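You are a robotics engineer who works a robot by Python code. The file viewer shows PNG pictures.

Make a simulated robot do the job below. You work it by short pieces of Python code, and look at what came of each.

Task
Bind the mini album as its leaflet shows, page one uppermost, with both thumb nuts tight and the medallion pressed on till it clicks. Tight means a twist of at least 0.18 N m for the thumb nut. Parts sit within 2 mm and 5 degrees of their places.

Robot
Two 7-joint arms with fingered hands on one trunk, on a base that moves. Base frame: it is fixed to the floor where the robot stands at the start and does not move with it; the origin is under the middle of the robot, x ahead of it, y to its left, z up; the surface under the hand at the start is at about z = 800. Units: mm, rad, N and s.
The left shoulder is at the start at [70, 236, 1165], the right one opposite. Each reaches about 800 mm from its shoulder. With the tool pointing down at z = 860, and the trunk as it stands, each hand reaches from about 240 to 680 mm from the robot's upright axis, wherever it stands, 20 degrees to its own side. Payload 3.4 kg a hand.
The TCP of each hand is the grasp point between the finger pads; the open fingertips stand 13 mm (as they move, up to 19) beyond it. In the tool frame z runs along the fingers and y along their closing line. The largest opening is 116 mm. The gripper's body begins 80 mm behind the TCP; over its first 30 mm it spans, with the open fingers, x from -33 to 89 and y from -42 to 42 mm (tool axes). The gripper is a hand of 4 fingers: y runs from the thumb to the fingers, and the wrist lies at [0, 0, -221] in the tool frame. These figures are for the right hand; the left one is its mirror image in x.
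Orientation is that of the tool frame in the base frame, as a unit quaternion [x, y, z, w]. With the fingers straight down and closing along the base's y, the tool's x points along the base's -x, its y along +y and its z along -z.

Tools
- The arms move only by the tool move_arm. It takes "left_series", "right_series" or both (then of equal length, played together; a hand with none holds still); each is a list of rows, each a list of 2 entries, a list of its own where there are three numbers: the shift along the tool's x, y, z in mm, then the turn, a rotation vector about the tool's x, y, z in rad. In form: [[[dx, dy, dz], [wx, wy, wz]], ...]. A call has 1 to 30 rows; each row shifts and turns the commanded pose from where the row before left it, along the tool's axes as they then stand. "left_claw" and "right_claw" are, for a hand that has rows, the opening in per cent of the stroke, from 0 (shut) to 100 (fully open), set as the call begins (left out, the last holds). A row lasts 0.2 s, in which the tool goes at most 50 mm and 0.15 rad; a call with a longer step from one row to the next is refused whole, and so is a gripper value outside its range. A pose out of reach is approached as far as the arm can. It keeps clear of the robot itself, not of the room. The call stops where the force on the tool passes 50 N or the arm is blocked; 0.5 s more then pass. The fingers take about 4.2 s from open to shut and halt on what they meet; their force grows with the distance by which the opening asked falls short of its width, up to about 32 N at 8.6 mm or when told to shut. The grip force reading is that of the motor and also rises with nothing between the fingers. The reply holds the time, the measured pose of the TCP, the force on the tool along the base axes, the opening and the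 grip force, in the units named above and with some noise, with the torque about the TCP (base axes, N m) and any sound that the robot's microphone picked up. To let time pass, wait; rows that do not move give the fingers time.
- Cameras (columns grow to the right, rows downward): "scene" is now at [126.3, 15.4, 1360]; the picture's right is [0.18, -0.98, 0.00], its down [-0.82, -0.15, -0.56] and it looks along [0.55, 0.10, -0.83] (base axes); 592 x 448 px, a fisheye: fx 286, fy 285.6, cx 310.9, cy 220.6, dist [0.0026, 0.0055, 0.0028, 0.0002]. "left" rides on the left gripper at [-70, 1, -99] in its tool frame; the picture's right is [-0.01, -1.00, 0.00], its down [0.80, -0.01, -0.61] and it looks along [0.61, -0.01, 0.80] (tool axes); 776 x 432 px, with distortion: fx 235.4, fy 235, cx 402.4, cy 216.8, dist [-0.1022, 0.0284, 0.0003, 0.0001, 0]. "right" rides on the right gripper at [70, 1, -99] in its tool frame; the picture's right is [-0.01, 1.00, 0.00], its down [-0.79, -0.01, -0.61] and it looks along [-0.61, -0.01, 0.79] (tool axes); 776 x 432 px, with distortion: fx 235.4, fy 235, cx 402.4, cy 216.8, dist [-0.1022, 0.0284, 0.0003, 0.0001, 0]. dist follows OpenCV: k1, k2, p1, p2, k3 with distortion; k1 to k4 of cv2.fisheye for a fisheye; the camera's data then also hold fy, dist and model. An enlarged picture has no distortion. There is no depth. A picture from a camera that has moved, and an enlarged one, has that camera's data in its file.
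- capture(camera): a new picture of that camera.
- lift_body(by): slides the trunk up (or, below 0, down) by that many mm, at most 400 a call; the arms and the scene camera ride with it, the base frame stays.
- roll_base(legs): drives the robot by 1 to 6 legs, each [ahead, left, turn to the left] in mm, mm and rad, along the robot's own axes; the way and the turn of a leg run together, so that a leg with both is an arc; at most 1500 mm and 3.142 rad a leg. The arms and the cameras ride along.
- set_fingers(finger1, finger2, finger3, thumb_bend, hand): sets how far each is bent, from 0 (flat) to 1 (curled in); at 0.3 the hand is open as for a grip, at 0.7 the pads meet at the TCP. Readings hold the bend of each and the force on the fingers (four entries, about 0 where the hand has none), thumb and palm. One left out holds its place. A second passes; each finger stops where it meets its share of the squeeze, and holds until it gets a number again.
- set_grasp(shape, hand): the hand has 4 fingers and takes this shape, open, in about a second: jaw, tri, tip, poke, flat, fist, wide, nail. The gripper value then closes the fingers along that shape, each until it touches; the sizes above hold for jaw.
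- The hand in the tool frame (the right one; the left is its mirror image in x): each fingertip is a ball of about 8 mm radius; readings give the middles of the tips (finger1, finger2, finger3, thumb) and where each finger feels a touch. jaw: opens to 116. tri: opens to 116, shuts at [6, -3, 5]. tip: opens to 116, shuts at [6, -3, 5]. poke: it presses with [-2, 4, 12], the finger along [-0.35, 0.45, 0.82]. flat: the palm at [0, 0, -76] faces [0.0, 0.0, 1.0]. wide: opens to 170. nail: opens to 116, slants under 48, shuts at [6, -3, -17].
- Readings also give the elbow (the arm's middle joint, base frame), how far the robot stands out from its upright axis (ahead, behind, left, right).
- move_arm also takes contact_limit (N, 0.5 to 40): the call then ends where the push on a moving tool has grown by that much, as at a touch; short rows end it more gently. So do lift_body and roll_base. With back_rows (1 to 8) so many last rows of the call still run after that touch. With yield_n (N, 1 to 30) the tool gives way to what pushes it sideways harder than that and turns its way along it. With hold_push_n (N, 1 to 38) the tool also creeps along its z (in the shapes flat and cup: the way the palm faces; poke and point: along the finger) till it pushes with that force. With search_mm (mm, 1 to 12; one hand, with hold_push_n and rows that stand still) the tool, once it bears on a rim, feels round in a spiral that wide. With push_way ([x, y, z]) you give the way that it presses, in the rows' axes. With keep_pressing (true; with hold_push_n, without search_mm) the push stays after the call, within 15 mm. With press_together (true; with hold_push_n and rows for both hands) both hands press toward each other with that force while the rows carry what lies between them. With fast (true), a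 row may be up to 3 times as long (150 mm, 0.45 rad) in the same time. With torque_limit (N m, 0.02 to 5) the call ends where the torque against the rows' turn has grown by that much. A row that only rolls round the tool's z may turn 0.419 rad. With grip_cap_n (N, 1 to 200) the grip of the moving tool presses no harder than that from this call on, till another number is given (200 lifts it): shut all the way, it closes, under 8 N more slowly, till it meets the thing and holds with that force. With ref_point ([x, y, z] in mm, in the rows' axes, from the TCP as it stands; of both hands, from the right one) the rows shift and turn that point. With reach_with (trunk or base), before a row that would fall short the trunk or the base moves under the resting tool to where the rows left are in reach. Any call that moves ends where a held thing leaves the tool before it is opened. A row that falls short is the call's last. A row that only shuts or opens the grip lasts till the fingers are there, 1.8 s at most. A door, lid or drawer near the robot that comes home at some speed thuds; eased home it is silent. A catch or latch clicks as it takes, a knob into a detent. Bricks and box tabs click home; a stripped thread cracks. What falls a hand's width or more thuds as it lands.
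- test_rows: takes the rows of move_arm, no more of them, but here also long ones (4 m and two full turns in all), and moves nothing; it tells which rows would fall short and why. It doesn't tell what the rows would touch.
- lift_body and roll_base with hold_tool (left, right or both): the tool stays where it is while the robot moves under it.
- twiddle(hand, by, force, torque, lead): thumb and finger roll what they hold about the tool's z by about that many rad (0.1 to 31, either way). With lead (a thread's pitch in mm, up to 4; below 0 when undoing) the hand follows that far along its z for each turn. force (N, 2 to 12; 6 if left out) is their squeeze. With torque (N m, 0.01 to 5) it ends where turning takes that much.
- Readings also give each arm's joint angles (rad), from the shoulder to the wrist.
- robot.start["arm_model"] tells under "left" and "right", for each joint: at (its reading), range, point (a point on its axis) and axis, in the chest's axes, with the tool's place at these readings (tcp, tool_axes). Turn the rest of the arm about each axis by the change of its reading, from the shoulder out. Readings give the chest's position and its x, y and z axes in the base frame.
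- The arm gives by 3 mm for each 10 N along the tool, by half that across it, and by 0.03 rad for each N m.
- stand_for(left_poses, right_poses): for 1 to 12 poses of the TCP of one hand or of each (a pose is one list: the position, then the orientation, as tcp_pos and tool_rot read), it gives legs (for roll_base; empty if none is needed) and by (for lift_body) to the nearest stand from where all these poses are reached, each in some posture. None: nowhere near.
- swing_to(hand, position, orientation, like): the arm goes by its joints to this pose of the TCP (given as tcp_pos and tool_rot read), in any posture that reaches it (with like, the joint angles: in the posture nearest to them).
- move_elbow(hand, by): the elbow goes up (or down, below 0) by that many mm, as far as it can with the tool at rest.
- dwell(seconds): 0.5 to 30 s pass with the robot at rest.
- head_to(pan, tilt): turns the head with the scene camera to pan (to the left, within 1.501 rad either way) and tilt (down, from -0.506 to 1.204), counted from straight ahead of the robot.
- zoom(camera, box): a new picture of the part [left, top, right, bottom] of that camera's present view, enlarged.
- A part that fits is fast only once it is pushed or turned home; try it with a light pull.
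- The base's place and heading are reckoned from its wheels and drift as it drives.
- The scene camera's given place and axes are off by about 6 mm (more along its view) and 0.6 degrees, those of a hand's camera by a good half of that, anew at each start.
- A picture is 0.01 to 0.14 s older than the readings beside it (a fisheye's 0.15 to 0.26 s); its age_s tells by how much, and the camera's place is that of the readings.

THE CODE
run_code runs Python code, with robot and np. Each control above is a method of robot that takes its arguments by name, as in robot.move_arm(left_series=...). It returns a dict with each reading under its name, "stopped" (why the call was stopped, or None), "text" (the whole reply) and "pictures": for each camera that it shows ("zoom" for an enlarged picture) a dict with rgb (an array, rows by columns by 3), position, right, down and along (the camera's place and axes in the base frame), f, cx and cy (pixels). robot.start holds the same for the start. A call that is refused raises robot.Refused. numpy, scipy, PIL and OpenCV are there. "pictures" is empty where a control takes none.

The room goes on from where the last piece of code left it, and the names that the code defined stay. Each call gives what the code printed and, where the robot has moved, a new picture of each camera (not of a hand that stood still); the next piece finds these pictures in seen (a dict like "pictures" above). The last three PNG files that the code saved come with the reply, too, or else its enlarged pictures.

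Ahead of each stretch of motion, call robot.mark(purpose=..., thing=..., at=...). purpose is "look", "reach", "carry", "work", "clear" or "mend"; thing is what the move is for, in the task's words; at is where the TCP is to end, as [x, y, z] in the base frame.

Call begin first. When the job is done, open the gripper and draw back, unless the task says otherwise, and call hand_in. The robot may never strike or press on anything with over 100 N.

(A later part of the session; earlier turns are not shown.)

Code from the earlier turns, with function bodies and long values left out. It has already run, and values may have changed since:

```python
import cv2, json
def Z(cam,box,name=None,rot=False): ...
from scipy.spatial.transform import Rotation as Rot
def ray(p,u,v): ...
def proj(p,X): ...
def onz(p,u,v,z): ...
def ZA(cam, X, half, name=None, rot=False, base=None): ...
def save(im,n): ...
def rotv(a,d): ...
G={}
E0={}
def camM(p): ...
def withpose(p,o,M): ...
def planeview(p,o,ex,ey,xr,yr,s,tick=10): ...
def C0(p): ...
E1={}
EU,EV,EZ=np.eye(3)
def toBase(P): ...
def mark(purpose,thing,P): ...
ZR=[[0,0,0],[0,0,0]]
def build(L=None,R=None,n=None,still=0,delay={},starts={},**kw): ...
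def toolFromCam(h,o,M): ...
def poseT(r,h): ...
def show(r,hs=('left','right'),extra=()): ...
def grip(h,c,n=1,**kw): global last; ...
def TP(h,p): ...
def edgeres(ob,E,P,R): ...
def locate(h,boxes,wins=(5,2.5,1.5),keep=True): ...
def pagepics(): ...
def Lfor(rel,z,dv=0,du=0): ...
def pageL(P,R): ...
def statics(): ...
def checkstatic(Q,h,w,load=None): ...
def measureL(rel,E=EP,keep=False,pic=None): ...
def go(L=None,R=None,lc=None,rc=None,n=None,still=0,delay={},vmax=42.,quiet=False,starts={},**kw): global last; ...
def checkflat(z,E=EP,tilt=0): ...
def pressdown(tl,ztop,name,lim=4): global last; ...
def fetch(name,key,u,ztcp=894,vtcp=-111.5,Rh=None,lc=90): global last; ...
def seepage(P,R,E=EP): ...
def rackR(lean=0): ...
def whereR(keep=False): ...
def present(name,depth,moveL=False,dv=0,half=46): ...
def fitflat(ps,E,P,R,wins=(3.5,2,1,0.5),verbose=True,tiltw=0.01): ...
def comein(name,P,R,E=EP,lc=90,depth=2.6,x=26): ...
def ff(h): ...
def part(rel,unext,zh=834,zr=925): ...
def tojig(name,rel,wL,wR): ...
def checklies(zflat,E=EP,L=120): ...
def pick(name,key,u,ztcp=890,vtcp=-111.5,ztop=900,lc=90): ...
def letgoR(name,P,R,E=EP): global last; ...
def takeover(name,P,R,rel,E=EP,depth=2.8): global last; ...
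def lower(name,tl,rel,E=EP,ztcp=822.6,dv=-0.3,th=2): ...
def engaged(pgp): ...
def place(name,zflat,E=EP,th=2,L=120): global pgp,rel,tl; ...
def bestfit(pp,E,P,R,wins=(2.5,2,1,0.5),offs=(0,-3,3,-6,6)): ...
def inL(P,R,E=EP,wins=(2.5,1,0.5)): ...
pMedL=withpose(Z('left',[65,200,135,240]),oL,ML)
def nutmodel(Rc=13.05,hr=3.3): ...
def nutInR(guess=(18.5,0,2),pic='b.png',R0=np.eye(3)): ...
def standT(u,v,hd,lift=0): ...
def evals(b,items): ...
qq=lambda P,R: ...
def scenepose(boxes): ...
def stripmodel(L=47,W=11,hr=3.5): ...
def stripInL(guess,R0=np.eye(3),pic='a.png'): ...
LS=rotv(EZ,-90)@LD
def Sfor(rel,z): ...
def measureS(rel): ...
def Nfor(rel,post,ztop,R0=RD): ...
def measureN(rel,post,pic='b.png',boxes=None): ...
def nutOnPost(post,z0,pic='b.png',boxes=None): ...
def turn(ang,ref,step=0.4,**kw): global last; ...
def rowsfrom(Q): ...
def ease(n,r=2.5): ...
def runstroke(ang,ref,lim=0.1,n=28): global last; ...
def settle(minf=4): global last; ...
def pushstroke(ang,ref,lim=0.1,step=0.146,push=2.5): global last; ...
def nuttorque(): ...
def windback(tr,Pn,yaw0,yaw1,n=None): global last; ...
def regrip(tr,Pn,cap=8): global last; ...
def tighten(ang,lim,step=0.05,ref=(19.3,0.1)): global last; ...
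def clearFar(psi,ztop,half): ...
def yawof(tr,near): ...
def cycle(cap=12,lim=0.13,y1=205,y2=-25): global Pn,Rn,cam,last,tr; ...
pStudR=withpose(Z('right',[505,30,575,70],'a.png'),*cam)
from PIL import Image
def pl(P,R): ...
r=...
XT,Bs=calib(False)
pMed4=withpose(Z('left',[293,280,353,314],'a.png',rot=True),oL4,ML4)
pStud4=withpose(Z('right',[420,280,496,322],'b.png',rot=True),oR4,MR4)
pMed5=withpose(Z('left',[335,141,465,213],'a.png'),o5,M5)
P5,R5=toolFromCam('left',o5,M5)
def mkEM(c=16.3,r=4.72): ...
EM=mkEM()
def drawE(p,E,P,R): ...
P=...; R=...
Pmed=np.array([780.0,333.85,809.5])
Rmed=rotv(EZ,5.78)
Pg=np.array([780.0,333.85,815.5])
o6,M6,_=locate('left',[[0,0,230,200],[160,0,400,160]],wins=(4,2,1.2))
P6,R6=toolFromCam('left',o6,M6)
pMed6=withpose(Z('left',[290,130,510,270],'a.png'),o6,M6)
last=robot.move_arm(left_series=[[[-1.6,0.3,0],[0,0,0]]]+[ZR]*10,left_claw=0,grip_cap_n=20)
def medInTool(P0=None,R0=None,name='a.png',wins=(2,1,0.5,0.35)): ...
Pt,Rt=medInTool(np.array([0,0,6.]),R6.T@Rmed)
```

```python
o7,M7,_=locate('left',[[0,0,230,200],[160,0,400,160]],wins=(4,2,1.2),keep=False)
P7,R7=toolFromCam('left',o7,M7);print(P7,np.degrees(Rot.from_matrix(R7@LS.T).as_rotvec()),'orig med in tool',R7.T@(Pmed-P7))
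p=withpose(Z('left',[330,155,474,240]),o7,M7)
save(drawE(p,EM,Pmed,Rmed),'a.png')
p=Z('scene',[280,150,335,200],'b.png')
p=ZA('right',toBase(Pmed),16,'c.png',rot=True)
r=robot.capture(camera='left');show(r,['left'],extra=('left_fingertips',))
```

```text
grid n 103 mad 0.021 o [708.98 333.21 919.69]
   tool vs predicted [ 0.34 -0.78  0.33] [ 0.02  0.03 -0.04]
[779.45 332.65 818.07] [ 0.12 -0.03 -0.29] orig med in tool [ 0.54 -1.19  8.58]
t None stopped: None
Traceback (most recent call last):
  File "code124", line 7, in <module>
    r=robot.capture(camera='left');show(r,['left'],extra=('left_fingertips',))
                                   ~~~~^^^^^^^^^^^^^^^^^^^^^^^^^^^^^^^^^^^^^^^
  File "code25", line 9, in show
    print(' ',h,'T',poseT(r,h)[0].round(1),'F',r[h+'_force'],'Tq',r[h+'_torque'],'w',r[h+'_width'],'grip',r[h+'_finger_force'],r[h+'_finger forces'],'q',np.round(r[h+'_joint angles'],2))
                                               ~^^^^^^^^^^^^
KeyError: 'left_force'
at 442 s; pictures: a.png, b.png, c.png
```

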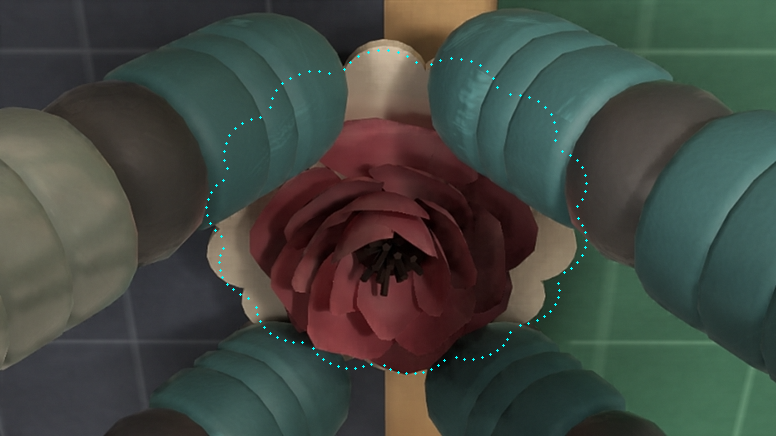

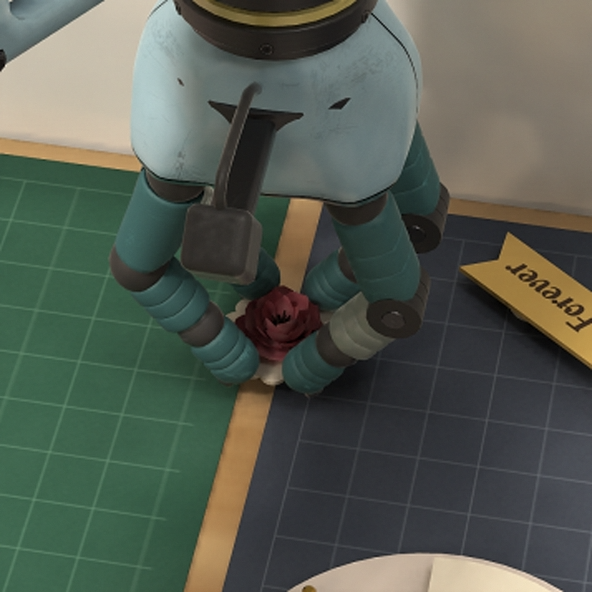

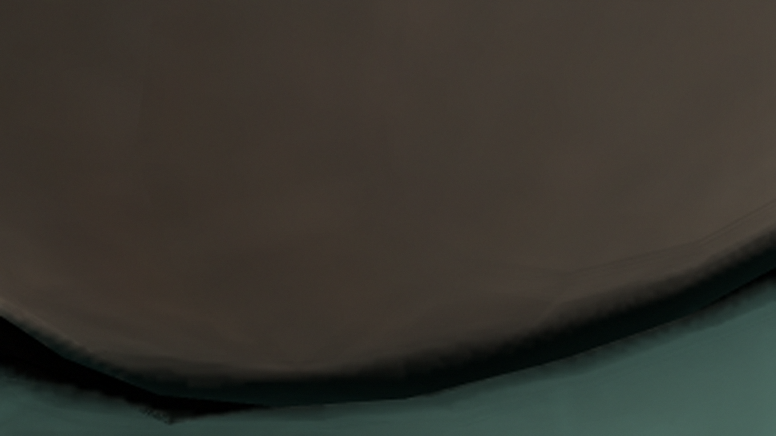

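```python
mark('carry','medallion',np.array([395.8,206,834.]))
last=robot.move_arm(left_series=[[[0,0,-d],[0,0,0]] for d in (1.5,2,2.5,3,3)]);show(last,['left'],extra=('left_fingertips',))
Pt,Rt=medInTool(Pt,Rt,wins=(1,0.5,0.35))
o7,M7,_=locate('left',[[0,0,230,200],[160,0,400,160]],wins=(4,2,1.2),keep=False)
P7,R7=toolFromCam('left',o7,M7);print(P7,'med',P7+R7@Pt)
```

```text
t 443.2 stopped: None
  left T [778.3 334.2 827.5] F [0.3, 0.0, -0.5] Tq [0.02, 0.0, -0.01] w 17.0 grip 20.3 [33.1, 27.0, 27.4, 0.1, 19.9, 0.0] q [ 1.26  0.11 -1.26  0.63  1.17 -1.48 -1.08]
  * left_touch [[-15.3, 12.3, 9.8], [14.6, 13.0, 10.0], [14.8, -13.2, 10.3], [-16.2, -12.9, 9.9]]
   left_fingertips [[-19.2, 11.5, 3.0], [19.0, 11.3, 2.8], [19.0, -13.0, 2.3], [-18.6, -12.4, 2.2]]
   fit mad 0.118 False {1: (40, -0.02)}
med in tool [ 1.25 -0.44  9.87] tilt [-1.05 -0.73] yaw -4.264331825932081
   grid n 117 mad 0.020 o [709.32 333.38 929.31]
   tool vs predicted [ 1.29 -1.38  0.09] [-0.02 -0.09  0.05]
[779.61 332.86 827.57] med [780.85 333.32 817.7 ]
at 443 s; pictures: scene, left, a.png
```

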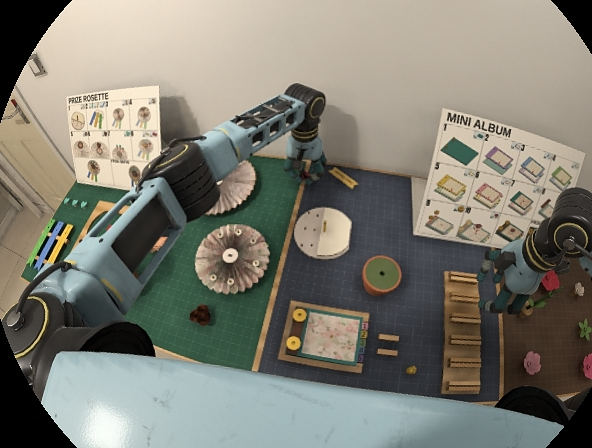

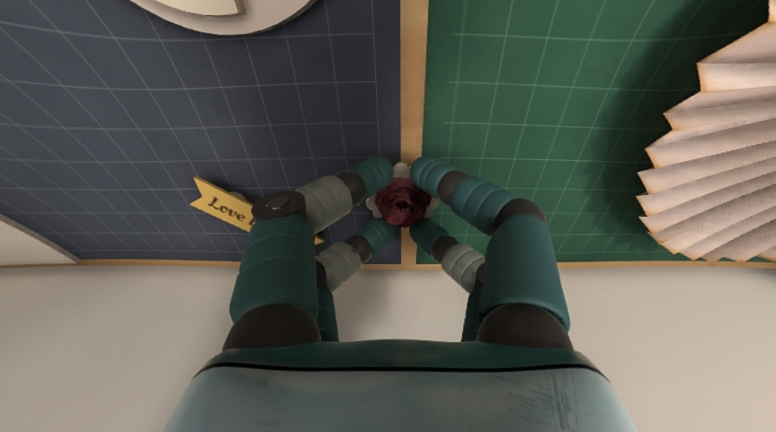

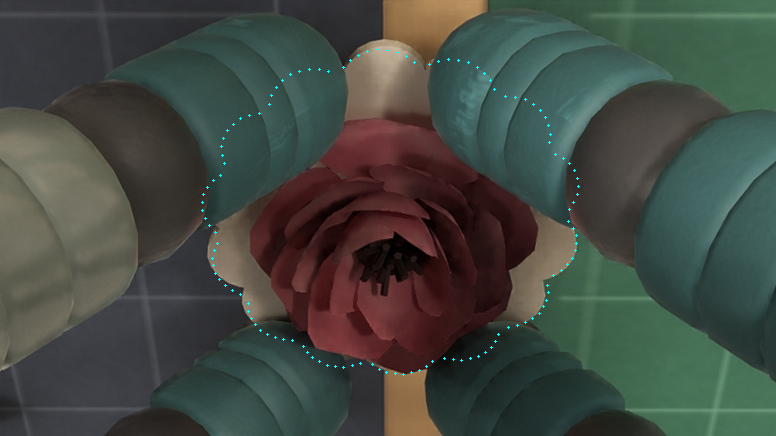

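```python
pH=withpose(Z('left',[330,155,474,240]),*XT['left'])
def visE(p,P,R):
    q=proj(p,P+(EM[:,:2]-EM[:,2:4]*0.9)@R[:,:2].T).round().astype(int)
    c=p['rgb'][np.clip(q[:,1],0,p['rgb'].shape[0]-1),np.clip(q[:,0],0,p['rgb'].shape[1]-1)].astype(float)
    ok=(c[:,0]>c[:,1]*1.05)&(c[:,0]<c[:,1]*1.45)&(c[:,1]>55)
    return EM[ok]
Pt=np.array([0,-0.4,7.8]);Rt=rotv(EZ,-3.5)@np.diag([1,-1,-1.])
for wins in ((1.2,0.8),(0.6,0.4,0.3)):
    E=visE(pH,Pt,Rt);Pt,Rt=fitflat([pH],E,Pt,Rt,wins=wins,tiltw=0.05)
    print(len(E),Pt,np.degrees(Rt[:2,2]),np.degrees(np.arctan2(Rt[1,0],Rt[0,0])))
save(drawE(pH,EM,Pt,Rt),'a.png')
oS,MS=scenepose([[290,230,400,380],[350,170,450,290],[360,290,470,400]])
pStudS=withpose(Z('scene',[318,317,356,355]),oS,MS)
ims=[]
for z in (815.7,821.5):
    ims.append(np.hstack([planeview(p,[395.8,206,z],-EV,-EU,(-12,12),(-12,12),16,4) for p in (pStudS,pStud4,pStudR)]))
save(np.vstack(ims),'b.png')
```

```text
fit mad 0.050 True {1: (36, -0.0)}
41 [-0.07 -0.28  8.86] [-1.6  -0.23] -2.2132025401496582
   fit mad 0.044 True {1: (39, -0.0)}
41 [-0.12 -0.31  8.81] [-1.56 -0.35] -2.160027708994144
   grid n 757 mad 0.054 o [ 290.68  226.66 1368.85]
   scene vs predicted [2.21 0.07 0.16]
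at 443 s; pictures: a.png, b.png
```

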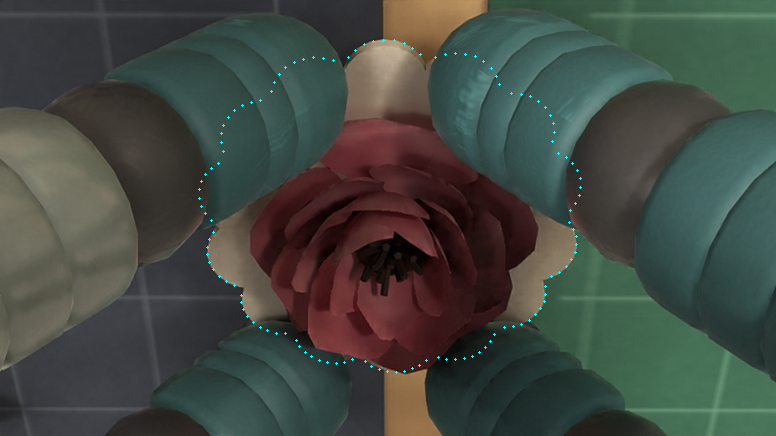

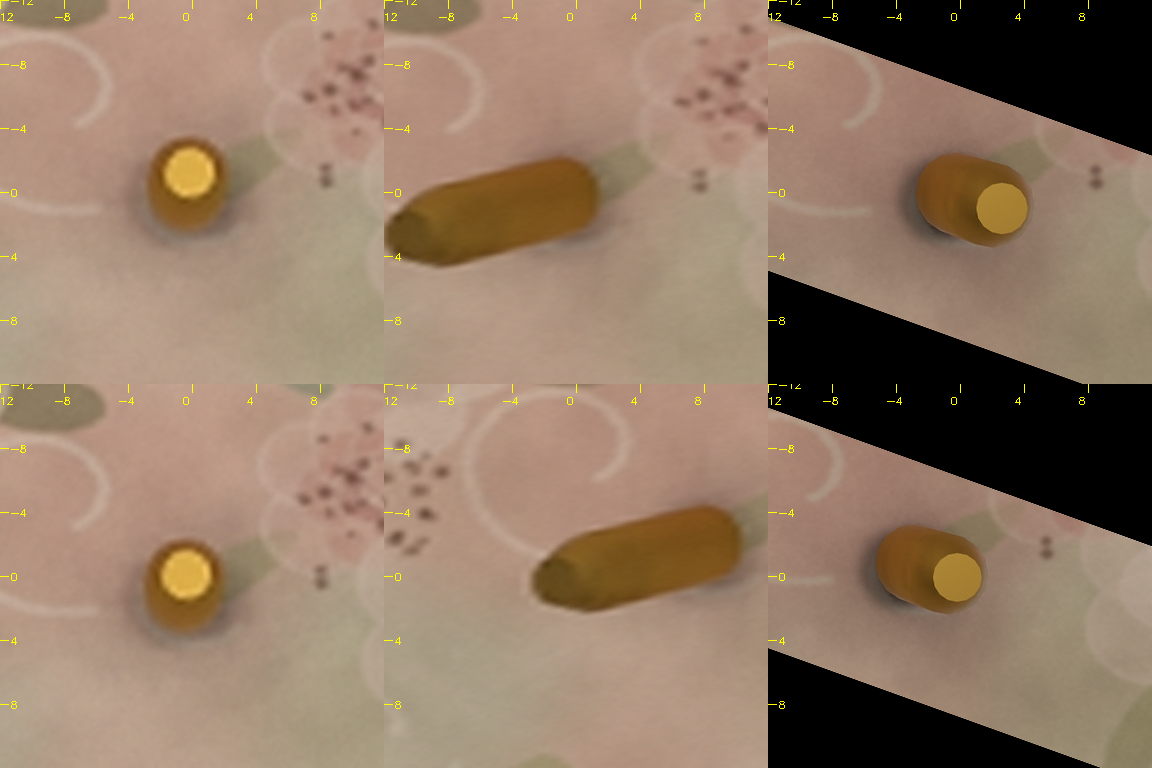

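```python
s=robot.capture(camera='scene')['pictures']['scene'];Image.fromarray(s['rgb']).save('a.png')
pLf=Z('right',[84,62,168,109],'b.png',rot=True)
p=Z('scene',[500,205,560,255],'c.png')
```

```text
at 443 s; pictures: a.png, b.png, c.png
```

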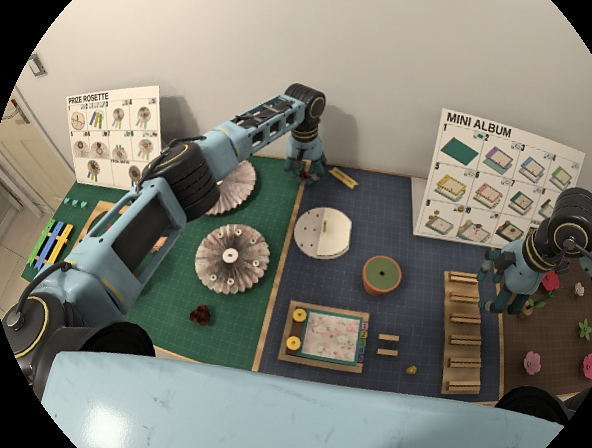

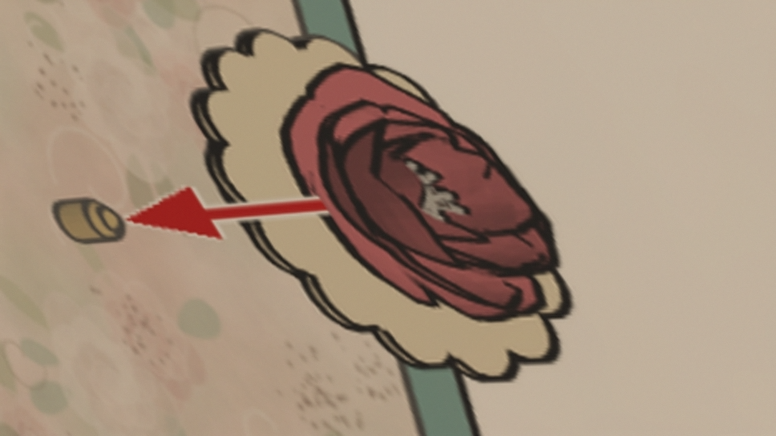

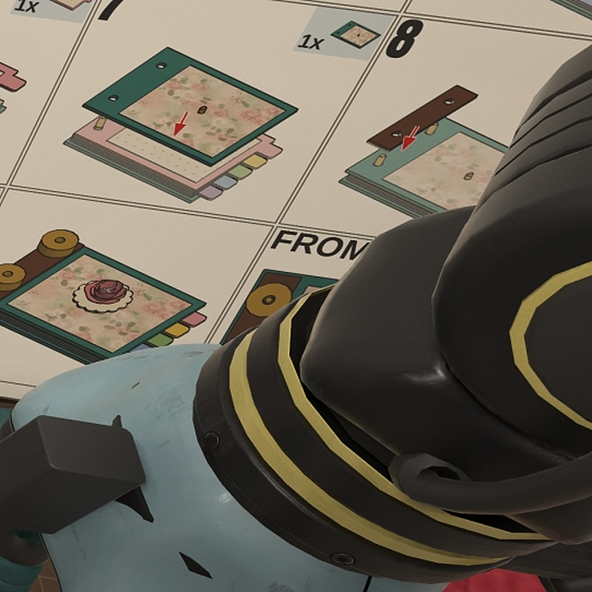

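```python
pLf2=Z('right',[20,0,300,157],'a.png')
print([k for k in G], [k for k in E0], [k for k in E1])
```

```text
['S0', 'L0', 'R0', 'S1', 'L1', 'R1'] ['S_strip', 'S_nut2', 'S_p2', 'S_p4', 'S_postF', 'S_postN', 'R_med', 'R_nut2', 'R_postF', 'L_posts', 'L_p2'] ['S_strip', 'S_nut2', 'S_med', 'R_strip', 'R_nut2', 'R_cover', 'R_posts', 'L_posts']
at 443 s; pictures: a.png
```

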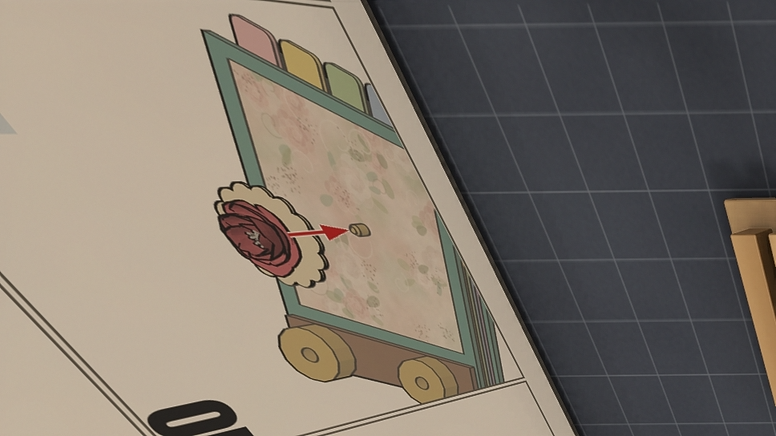

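```python
Hh,Ww=pStud4['rgb'].shape[:2]
cs=[onz(pStud4,Ww-1-a,Hh-1-b,816) for a,b in ((210,83),(676,80),(634,428))];print(cs)
du=abs(cs[0][0]-cs[1][0]);dv=abs(cs[1][1]-cs[2][1]);print(du,dv)
src=np.float32([(-dv/2,-du/2),(dv/2,-du/2),(dv/2,du/2),(-dv/2,du/2)])
d2=np.float32([(301,305),(229,60),(427,162),(463,354)])
d1=np.float32([proj(pLf,np.array(pLf['position'])+100*ray(withpose(pLf2,np.array(pLf['position']),camM(pLf)),*q)[1])[0] for q in d2]) if np.allclose(camM(pLf),camM(pLf2),atol=0.02) else None
print(d1)
Hm=cv2.getPerspectiveTransform(src,d1)
c=cv2.perspectiveTransform(np.float32([[[775-380,435-205]]]),np.linalg.inv(Hm))[0,0];print(c)
xs,ys=np.meshgrid(np.arange(-28,28,.1)+c[0],np.arange(-30,26,.1)+c[1])
m=cv2.perspectiveTransform(np.float32(np.stack([xs,ys],2)),Hm)
A=cv2.remap(pLf['rgb'],m[...,0],m[...,1],cv2.INTER_CUBIC)
B=[planeview(p,Pmed,-EV,-EU,(-28,28),(-30,26),10,0) for p in (pMed6,pMed4,C0(E1['S_med']))]
save(np.vstack([np.hstack([A[:560,:560],B[0][:560,:560]]),np.hstack([B[1][:560,:560],B[2][:560,:560]])]),'a.png')
```

```text
[array([353.96, 256.58, 816.  ]), array([438.  , 256.32, 816.  ]), array([437.64, 156.28, 816.  ])]
84.04198029484536 100.04153280539282
[[ 492.59  463.4 ]
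 [ 254.12 -348.1 ]
 [ 909.91  -10.27]
 [1029.14  625.69]]
[-19.47 -45.96]
at 443 s; pictures: a.png
```

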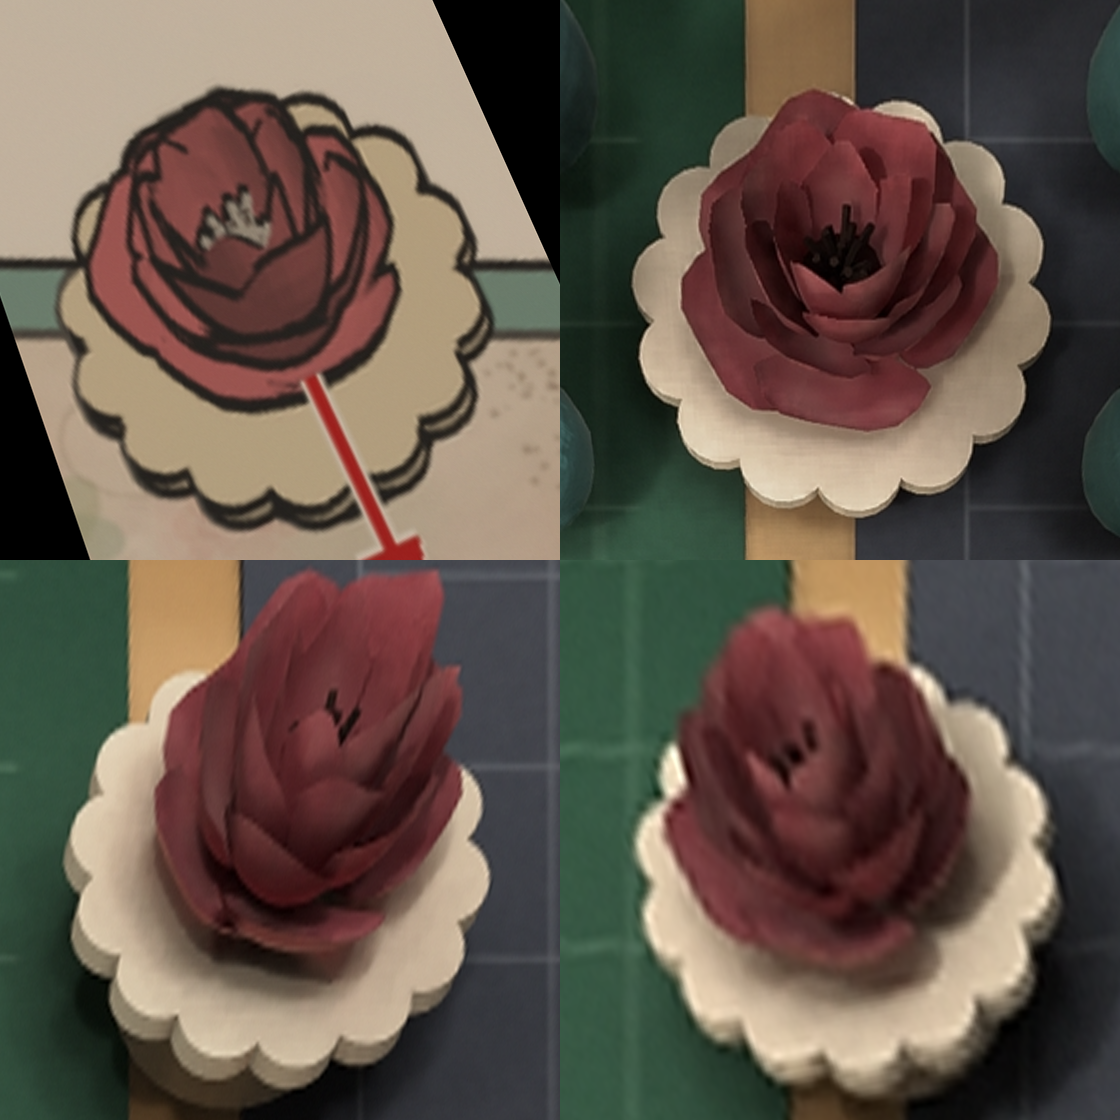

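```python
Pstud=np.array([395.8,206.3,822.0])
Pt=np.array([0.2,-0.3,8.6]);Rt=rotv(EZ,-2.5)@np.diag([1,-1,-1.])
E=visE(pH,Pt,Rt);E=E[E[:,0]>-15]
Pt,Rt=fitflat([pH],E,Pt,Rt,wins=(0.6,0.4,0.3),tiltw=5);yaw=np.degrees(np.arctan2(Rt[1,0],Rt[0,0]));print(Pt,yaw)
RM=rotv(EZ,12.66+yaw)@LS;M=RM@Rt;print('lobe angle',np.degrees(np.arctan2(M[1,0],M[0,0])))
Pfin=np.array([395.8,206.3,816+9.5])-RM@Pt;print(Pfin)
W=[(np.array([774,331,880.]),LS,18.),(np.array([720,314,903.]),LS),(np.array([440,221,898.]),RM),(Pfin+[0,0,38],RM,22.),(Pfin+[0,0,16],RM,12.)]
a,Q=build(L=W,starts={'left':(P7,R7)},vmax=36.)
print(len(a['left_series']));print(np.array([q[0] for q in Q['left']]).round())
r=robot.test_rows(**a);print(r['text'])
if r['text'].startswith('every row') and abs(yaw+2.5)<1.5 and np.linalg.norm(Pt-[0,-0.3,8.6])<1.2:
    go(L=W,starts={'left':(P7,R7)},vmax=36.)
```

```text
fit mad 0.024 True {1: (31, -0.0)}
[ 0.05 -0.26  8.71] -2.2617277986615365
lobe angle 12.66000000000001
[395.8  206.04 834.21]
19
[[780. 333. 828.]
 [779. 333. 833.]
 [778. 332. 847.]
 [776. 332. 865.]
 [767. 329. 882.]
 [738. 320. 895.]
 [705. 309. 903.]
 [671. 298. 902.]
 [637. 287. 902.]
 [603. 275. 901.]
 [569. 264. 900.]
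 [535. 253. 900.]
 [502. 241. 899.]
 [468. 230. 898.]
 [439. 221. 895.]
 [419. 214. 885.]
 [401. 208. 875.]
 [396. 206. 863.]
 [396. 206. 854.]
 [396. 206. 850.]]
every row is in reach
left fingertips at the last pose, as now bent (base frame): [[326.0, 274.0, 848.0], [360.0, 289.0, 848.0], [350.0, 312.0, 848.0], [316.0, 296.0, 849.0]]
t 447.4 stopped: None
  left T [394.6 205.4 851.8] F [0.3, -0.3, -0.1] Tq [0.0, 0.0, -0.01] w 17.2 grip 20.4 [33.5, 25.6, 31.4, 0.1, 23.0, 0.1] q [ 1.11  0.28 -1.61  2.24  1.12 -1.71  0.55]
  * left_touch [[-14.4, 12.1, 9.7], [15.6, 12.3, 9.9], [15.1, -12.7, 10.3], [-15.9, -12.8, 10.0]]
   err left [-1.17 -0.62  1.61] [-0.14 -0.07  0.  ]
at 447 s; pictures: scene, left
```

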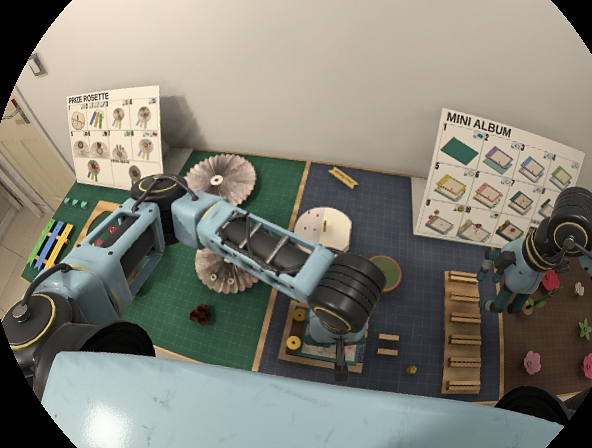

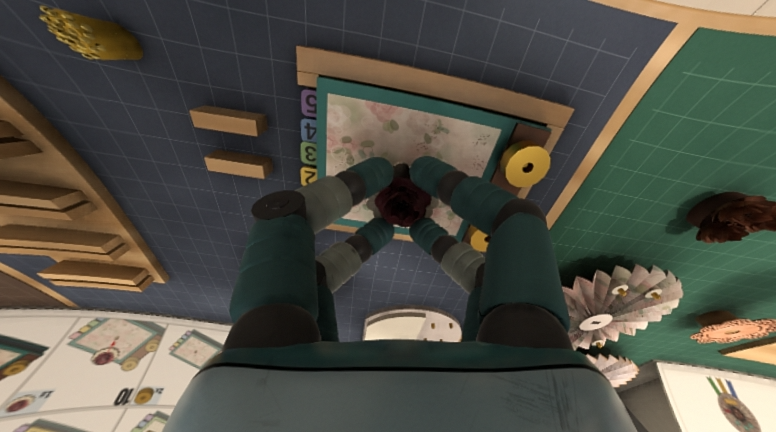

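```python
LB6=[[60,0,330,150],[330,0,680,120],[60,120,300,300],[310,220,500,330]]
def medNow():
    o,M,_=locate('left',LB6,wins=(4,2,1.2),keep=False);P,R=toolFromCam('left',o,M)
    c=P+R@Pt;print('tool',P,'disc',c,'bottom',c[2]-9.5,'off stud',(c-Pstud)[:2],'tilt',np.degrees(R[:2,2]))
    return P,R,o,M
P8,R8,o8,M8=medNow()
p=withpose(Z('left',[330,155,474,240]),*XT['left']);q=dict(p);q['rgb']=np.clip(p['rgb'].astype(float)*2.2,0,255).astype(np.uint8)
P_,R_=fitflat([q],E,Pt,Rt,wins=(0.6,0.4,0.3),tiltw=5);print(P_);save(drawE(q,EM,Pt,Rt),'a.png')
oR5,MR5,_=locate('right',[[180,0,480,170],[400,0,680,170],[250,150,560,290]],keep=False)
pR5=withpose(Z('right',[425,288,493,326]),oR5,MR5)
im=drawE(pR5,EM,P8+R8@Pt,R8@Rt)
for X in (Pstud,P8+R8@Pt-[0,0,9.5]): cv2.circle(im,tuple(int(round(x)) for x in proj(pR5,X)[0]),3,(255,255,0),1)
save(im[::-1,::-1].copy(),'b.png')
```

```text
grid n 241 mad 0.028 o [325.93 193.32 952.91]
   tool vs predicted [ 0.65 -0.   -0.58] [ 0.04  0.06 -0.01]
tool [395.28 205.42 851.24] disc [395.29 205.67 842.53] bottom 833.0289141184975 off stud [-0.51 -0.63] tilt [ 0.01 -0.1 ]
   fit mad 0.031 True {1: (31, -0.01)}
[ 0.2  -0.25  8.94]
   grid n 254 mad 0.022 o [ 481.32 -131.6  1034.02]
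   tool vs predicted [ 1.46 -0.53 -0.38] [ 0.03  0.11 -0.01]
at 447 s; pictures: a.png, b.png
```

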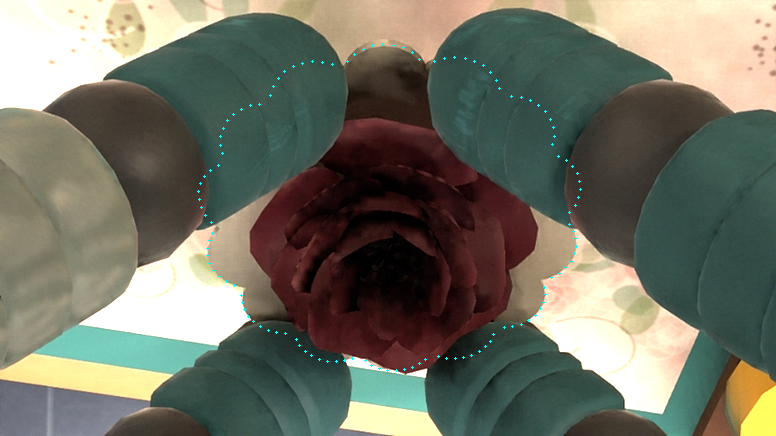

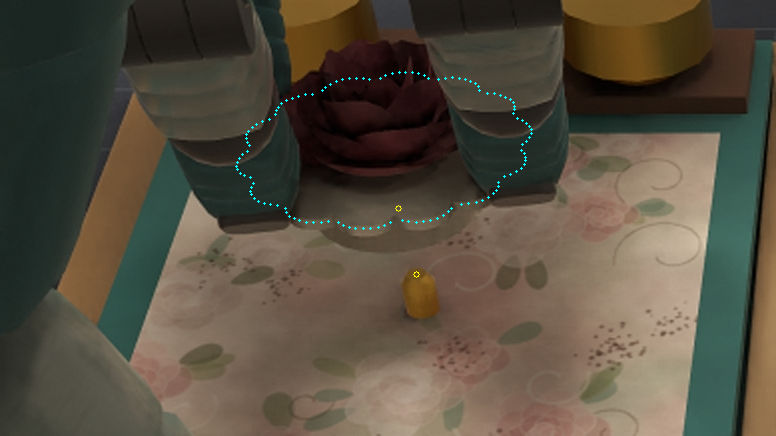

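```python
Pt=np.array([0.1,-0.26,8.8]);Pfin=np.array([395.8,206.3,816+9.5])-RM@Pt
go(L=[(Pfin+[0,0,11],RM),(Pfin+[0,0,7.5],RM)],starts={'left':(P8,R8)},n=4,contact_limit=4)
P8,R8,o8,M8=medNow()
```

```text
t 448.6 stopped: None
  left T [394.4 206.4 841.9] F [-0.8, 0.5, -0.2] Tq [0.0, 0.01, 0.03] w 17.2 grip 20.5 [33.5, 25.5, 31.4, 0.0, 23.0, 0.1] q [ 1.1   0.28 -1.64  2.22  1.09 -1.69  0.54]
  * left_touch [[-15.0, 12.7, 10.6], [14.9, 11.5, 9.3], [14.6, -13.5, 10.0], [-16.6, -13.7, 9.6]]
   err left [-1.35  0.35  0.09] [-0.08  0.06  0.02]
   grid n 217 mad 0.028 o [326.18 193.81 943.2 ]
   tool vs predicted [ 1.1  -0.61 -0.4 ] [-0.1  -0.05 -0.04]
tool [395.5  205.76 841.49] disc [395.55 206.01 832.69] bottom 823.1873714093781 off stud [-0.25 -0.29] tilt [-0.01 -0.18]
at 449 s; pictures: scene, left, 1495_zoom.png, 1496_zoom.png, 1497_zoom.png
```

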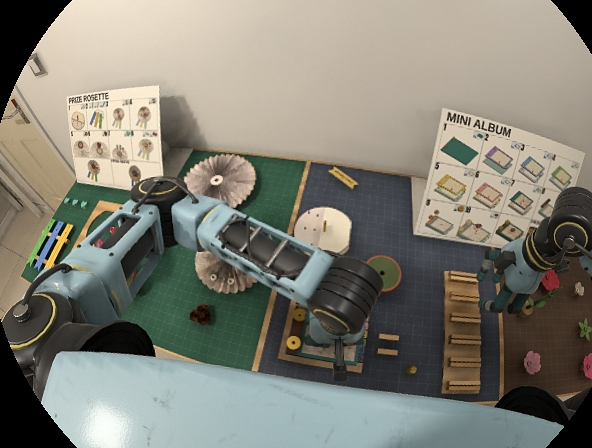

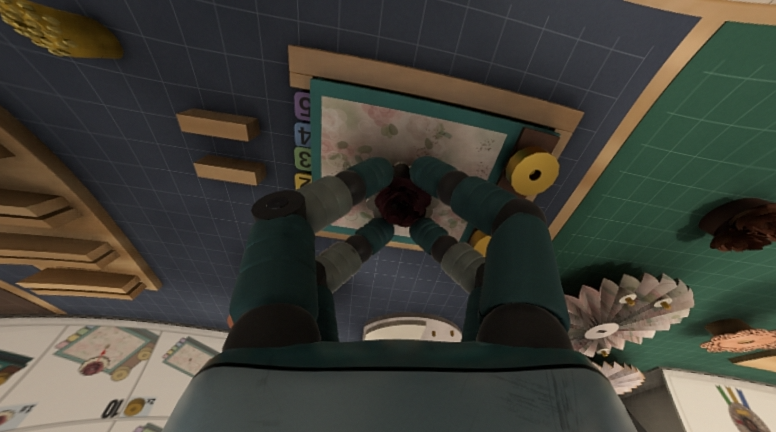

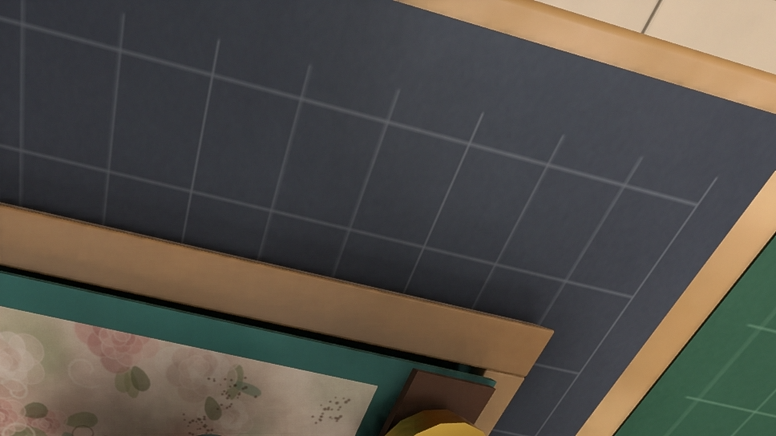

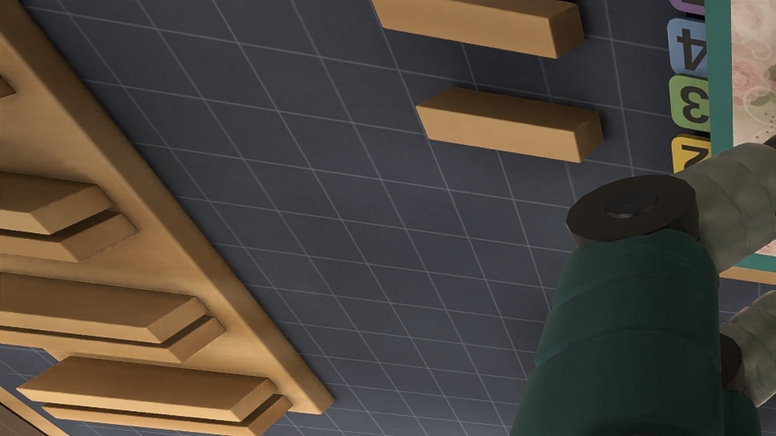

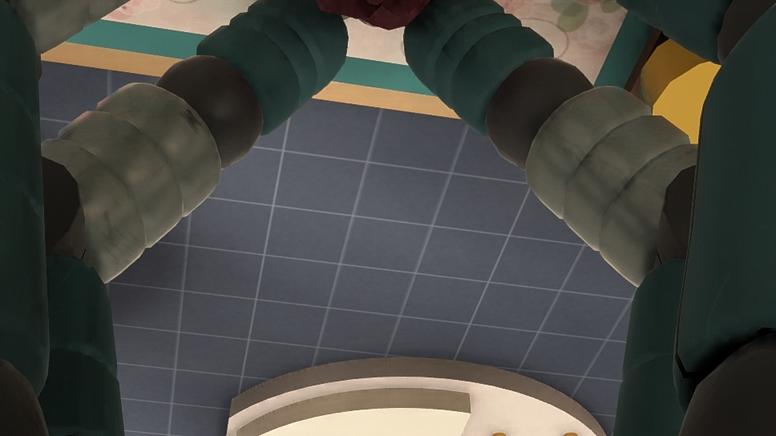

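```python
mark('work','medallion',Pfin)
d=R8.T@np.array([0.25,0.29,0])
rows=[[[float(d[0]),float(d[1]),0.6],[0,0,0]]]+[[[0,0,1.0],[0,0,0]]]*11
last=robot.move_arm(left_series=rows,contact_limit=12);show(last,['left']);print(last['text'][:400])
P8,R8,o8,M8=medNow()
pR5=withpose(Z('right',[425,288,493,326]),oR5,MR5)
save(drawE(pR5,EM,P8+R8@Pt,R8@Rt)[::-1,::-1].copy(),'b.png')
```

```text
t 451.8 stopped: stopped in row 12 (left hand): the force on the tool changed by as much as was asked; the commanded pose now lies on the row's line, as far along as the tool got
  left T [395.8 207.5 833.5] F [1.4, 0.5, 0.5] Tq [0.1, -0.04, 0.01] w 17.2 grip 20.1 [34.2, 26.6, 31.7, 0.0, 22.5, 0.0] q [ 1.09  0.29 -1.65  2.22  1.07 -1.68  0.53]
  * left_touch [[-14.6, 12.6, 9.5], [15.3, 12.3, 10.2], [15.6, -12.7, 10.3], [-16.0, -12.5, 10.1]]
  * heard snap
  * stopped in row 12 (left hand) the force on the tool changed by as much as was asked; the commanded pose now lies on the row's line, as far along as the tool got
time_s: 451.8
left_tcp_pos: [337.9, 293.9, 835.1]
left_tool_rot: [0.979, 0.206, 0.001, 0.001]
left_force: [1.4, 0.5, 0.5]
left_torque: [0.1, -0.04, 0.01]
left_width: 17.2
left_finger_force: 20.1
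left_shape: jaw
left_bend: [0.68, 0.68, 0.68, 0.65]
left_finger forces: [34.2, 26.6, 31.7, 0.0, 22.5, 0.0]
left_fingertips: [[-19.2, 11.5, 3.0], [19.0, 11.3, 2.8], [19.0, -13.0, 2.3], [-18.6, -12.4, 2.2]]

   grid n 210 mad 0.027 o [326.23 194.19 935.58]
   tool vs predicted [ 0.04 -1.18  0.63] [0.01 0.02 0.01]
tool [395.87 206.34 834.11] disc [395.95 206.6  825.31] bottom 815.8051925210069 off stud [0.15 0.3 ] tilt [ 0.17 -0.06]
at 452 s; pictures: scene, left, b.png
```

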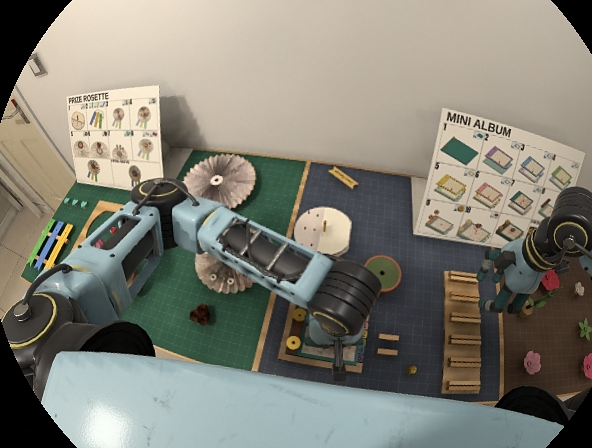

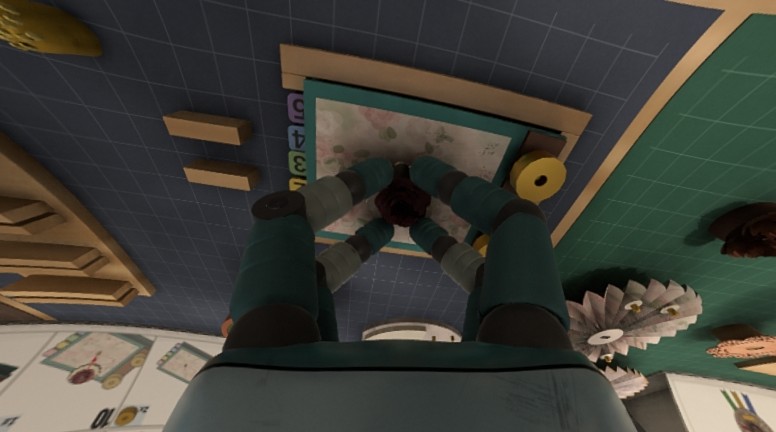

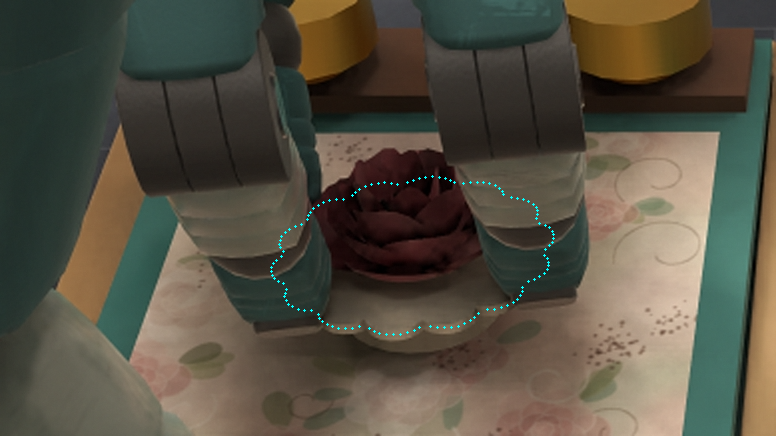

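```python
pA=withpose(Z('right',[410,266,510,336]),oR5,MR5)
last=robot.move_arm(left_series=[[[0,0,-0.6],[0,0,0]]]*3,contact_limit=3);show(last,['left'])
P9,R9,o9,M9=medNow()
pB=withpose(Z('right',[410,266,510,336]),oR5,MR5)
def shift(a,b,X,h=14):
    u,v=proj(a,X)[0].round().astype(int);g=lambda p:cv2.cvtColor(p['rgb'],cv2.COLOR_RGB2GRAY).astype(np.float32)
    m=cv2.matchTemplate(g(b)[v-h-12:v+h+12,u-h-12:u+h+12],g(a)[v-h:v+h,u-h:u+h],cv2.TM_CCOEFF_NORMED);j,i=np.unravel_index(m.argmax(),m.shape)
    return (i-12,j-12,round(float(m.max()),2)),'px/mm up',(proj(a,np.array(X)+[0,0,1])-proj(a,X))[0]
for n,X in (('paper R far',[437,157,816]),('paper mid',[395,165,816]),('paper L near',[355,256,816]),('disc',[395,186,825]),('jig',[452,160,808])):
    print(n,shift(pA,pB,X))
save(np.vstack([pA['rgb'][::-1,::-1],pB['rgb'][::-1,::-1]]),'b.png')
```

```text
t 452.7 stopped: None
  left T [396.  206.5 834.2] F [0.9, -0.3, -3.1] Tq [-0.04, -0.09, 0.04] w 16.8 grip 20.2 [32.9, 26.2, 31.2, 0.1, 23.5, 0.1] q [ 1.09  0.29 -1.65  2.22  1.07 -1.68  0.53]
  * left_touch [[-15.8, 11.8, 10.0], [14.4, 11.9, 10.1], [14.9, -12.6, 9.9], [-15.7, -12.7, 9.2]]
   grid n 207 mad 0.029 o [326.13 194.69 936.36]
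   tool vs predicted [-0.22  0.13  0.67] [ 0.04 -0.03 -0.  ]
tool [395.74 206.66 834.85] disc [395.81 206.91 826.05] bottom 816.545454833676 off stud [0.01 0.61] tilt [ 0.15 -0.18]
paper R far ((np.int64(0), np.int64(4), 0.98), 'px/mm up', array([0.42, 3.24]))
paper mid ((np.int64(1), np.int64(3), 0.98), 'px/mm up', array([0.78, 3.24]))
paper L near ((np.int64(1), np.int64(2), 0.95), 'px/mm up', array([0.85, 3.16]))
disc ((np.int64(1), np.int64(2), 0.97), 'px/mm up', array([0.75, 3.36]))
jig ((np.int64(-10), np.int64(-3), 0.47), 'px/mm up', array([0.28, 3.13]))
at 453 s; pictures: scene, b.png
```

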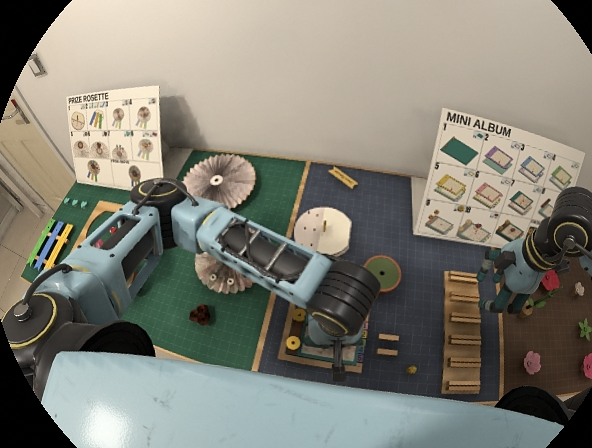

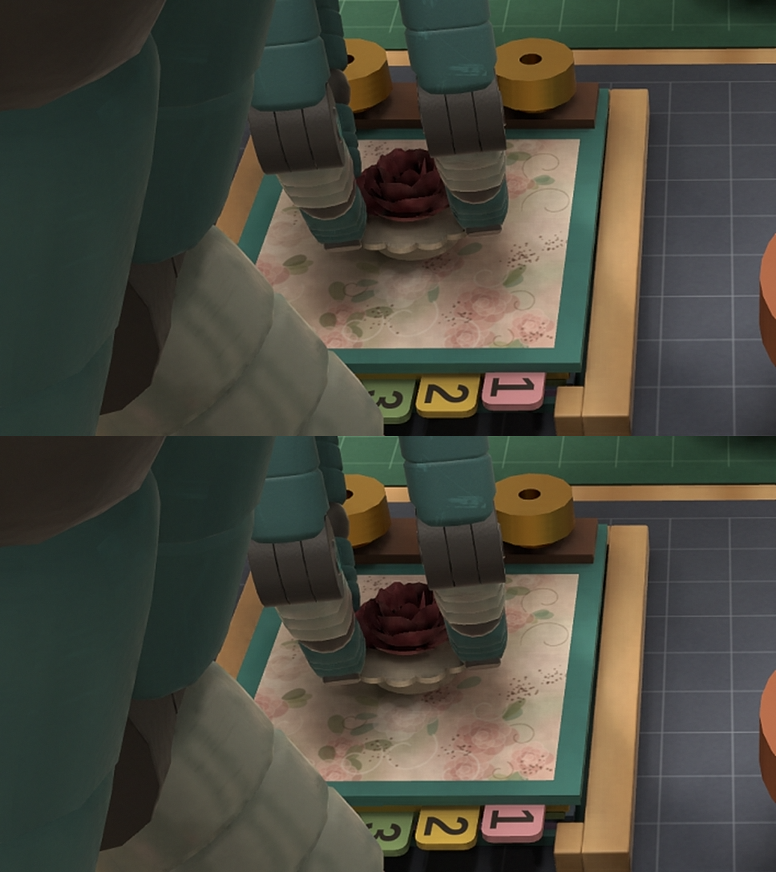

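```python
last=robot.move_arm(left_series=[[[0,0,0.9],[0,0,0]]]*2);show(last,['left'])
Pclear=np.array([470,440,945.])
mark('clear','medallion',Pclear)
grip('left',40,n=1)
if last['left_width']>40 and ff('left').max()<1:
    P,R=poseT(last,'left')
    W=[(P+[0,0,45],RM,16.),(P+[15,45,90],RM),(Pclear,LS)]
    a,Q=build(L=W,vmax=38.);r=robot.test_rows(**a);print(r['text'])
    if r['text'].startswith('every row'): go(L=W,vmax=38.)
```

```text
t 453.3 stopped: None
  left T [395.6 206.4 835.2] F [1.8, 0.2, 1.1] Tq [0.08, -0.1, 0.0] w 16.8 grip 20.2 [34.1, 27.4, 30.8, 0.0, 22.6, 0.1] q [ 1.09  0.29 -1.65  2.22  1.07 -1.67  0.53]
  * left_touch [[-14.9, 12.7, 9.5], [15.3, 13.3, 10.5], [14.8, -13.1, 9.9], [-15.7, -12.8, 9.7]]
t 454.5 stopped: None
  left T [395.4 207.  834.1] F [-0.3, 0.6, -0.4] Tq [-0.01, 0.01, 0.01] w 48.1 grip 0.0 [0.0, 0.0, 0.0, 0.0, 0.0, 0.0] q [ 1.09  0.29 -1.65  2.22  1.07 -1.67  0.53]
  * left_mean force [0.53, -0.19, 0.8]
  * right_mean force [0.09, 0.02, 0.16]
   left_fingertips [[-18.5, 32.0, 4.8], [18.5, 32.2, 4.2], [19.1, -31.9, 5.0], [-18.5, -32.2, 4.3]]
left hand would fall short: row 9, 10, 11 (row 9: joint 4 at its end (1 is at the shoulder); short by 37.0 mm and 0.035 rad; another posture of the arm reaches the last pose; with reach_with the robot looks for a place from which the rows are in reach)
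left fingertips at the last pose, as now bent (base frame): [[346.0, 502.0, 940.0], [382.0, 511.0, 941.0], [367.0, 573.0, 940.0], [331.0, 565.0, 941.0]]
at 455 s; pictures: scene, left
```

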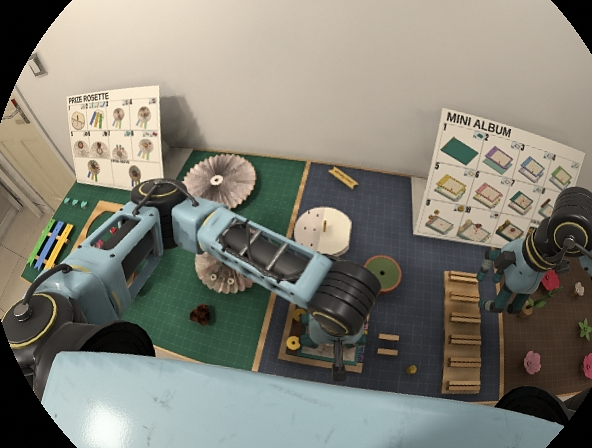

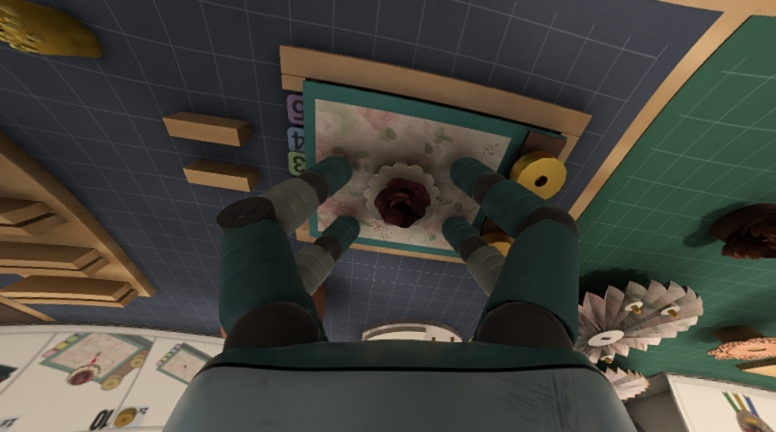

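```python
o,M,_=locate('left',LB6,wins=(4,2,1.2),keep=False)
pF=withpose(Z('left',[330,150,474,240]),o,M);pF['rgb']=np.clip(pF['rgb'].astype(float)*1.8,0,255).astype(np.uint8)
pFR=withpose(Z('right',[425,288,493,326]),oR5,MR5)
Pf,Rf=fitflat([pF],EM,np.array([395.8,206.3,825.5]),rotv(EZ,12.66),wins=(0.9,0.5,0.35),tiltw=0.05);print(Pf,np.degrees(Rot.from_matrix(Rf).as_rotvec()))
save(drawE(pF,EM,Pf,Rf),'a.png')
Pclear=np.array([545,400,940.]);mark('clear','medallion',Pclear)
P,R=toolFromCam('left',o,M)
W=[(P+[0,0,45],RM,16.),(P+[30,35,90],RM),(Pclear,LS)]
a,Q=build(L=W,vmax=38.,starts={'left':(P,R)});r=robot.test_rows(**a);print(r['text'])
if r['text'].startswith('every row'): go(L=W,vmax=38.,starts={'left':(P,R)})
```

```text
grid n 211 mad 0.026 o [326.04 194.51 935.32]
   tool vs predicted [-0.02 -0.56 -0.43] [-0.1   0.    0.01]
   fit mad 0.035 True {1: (115, -0.01)}
[395.91 206.61 825.18] [-0.04  0.02 12.72]
every row is in reach
left fingertips at the last pose, as now bent (base frame): [[428.0, 481.0, 936.0], [465.0, 490.0, 937.0], [450.0, 552.0, 936.0], [414.0, 544.0, 937.0]]
t 458.3 stopped: None
  left T [543.8 401.2 940.5] F [0.3, -0.5, 0.5] Tq [0.03, -0.02, -0.02] w 47.3 grip 0.1 [0.0, 0.0, 0.0, 0.1, 0.1, 0.1] q [ 1.29  1.01 -1.28  2.21  1.48 -1.7  -0.39]
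   err left [-1.18  1.24  0.49] [ 0.25 -0.15  0.09]
at 458 s; pictures: scene, left, a.png
```

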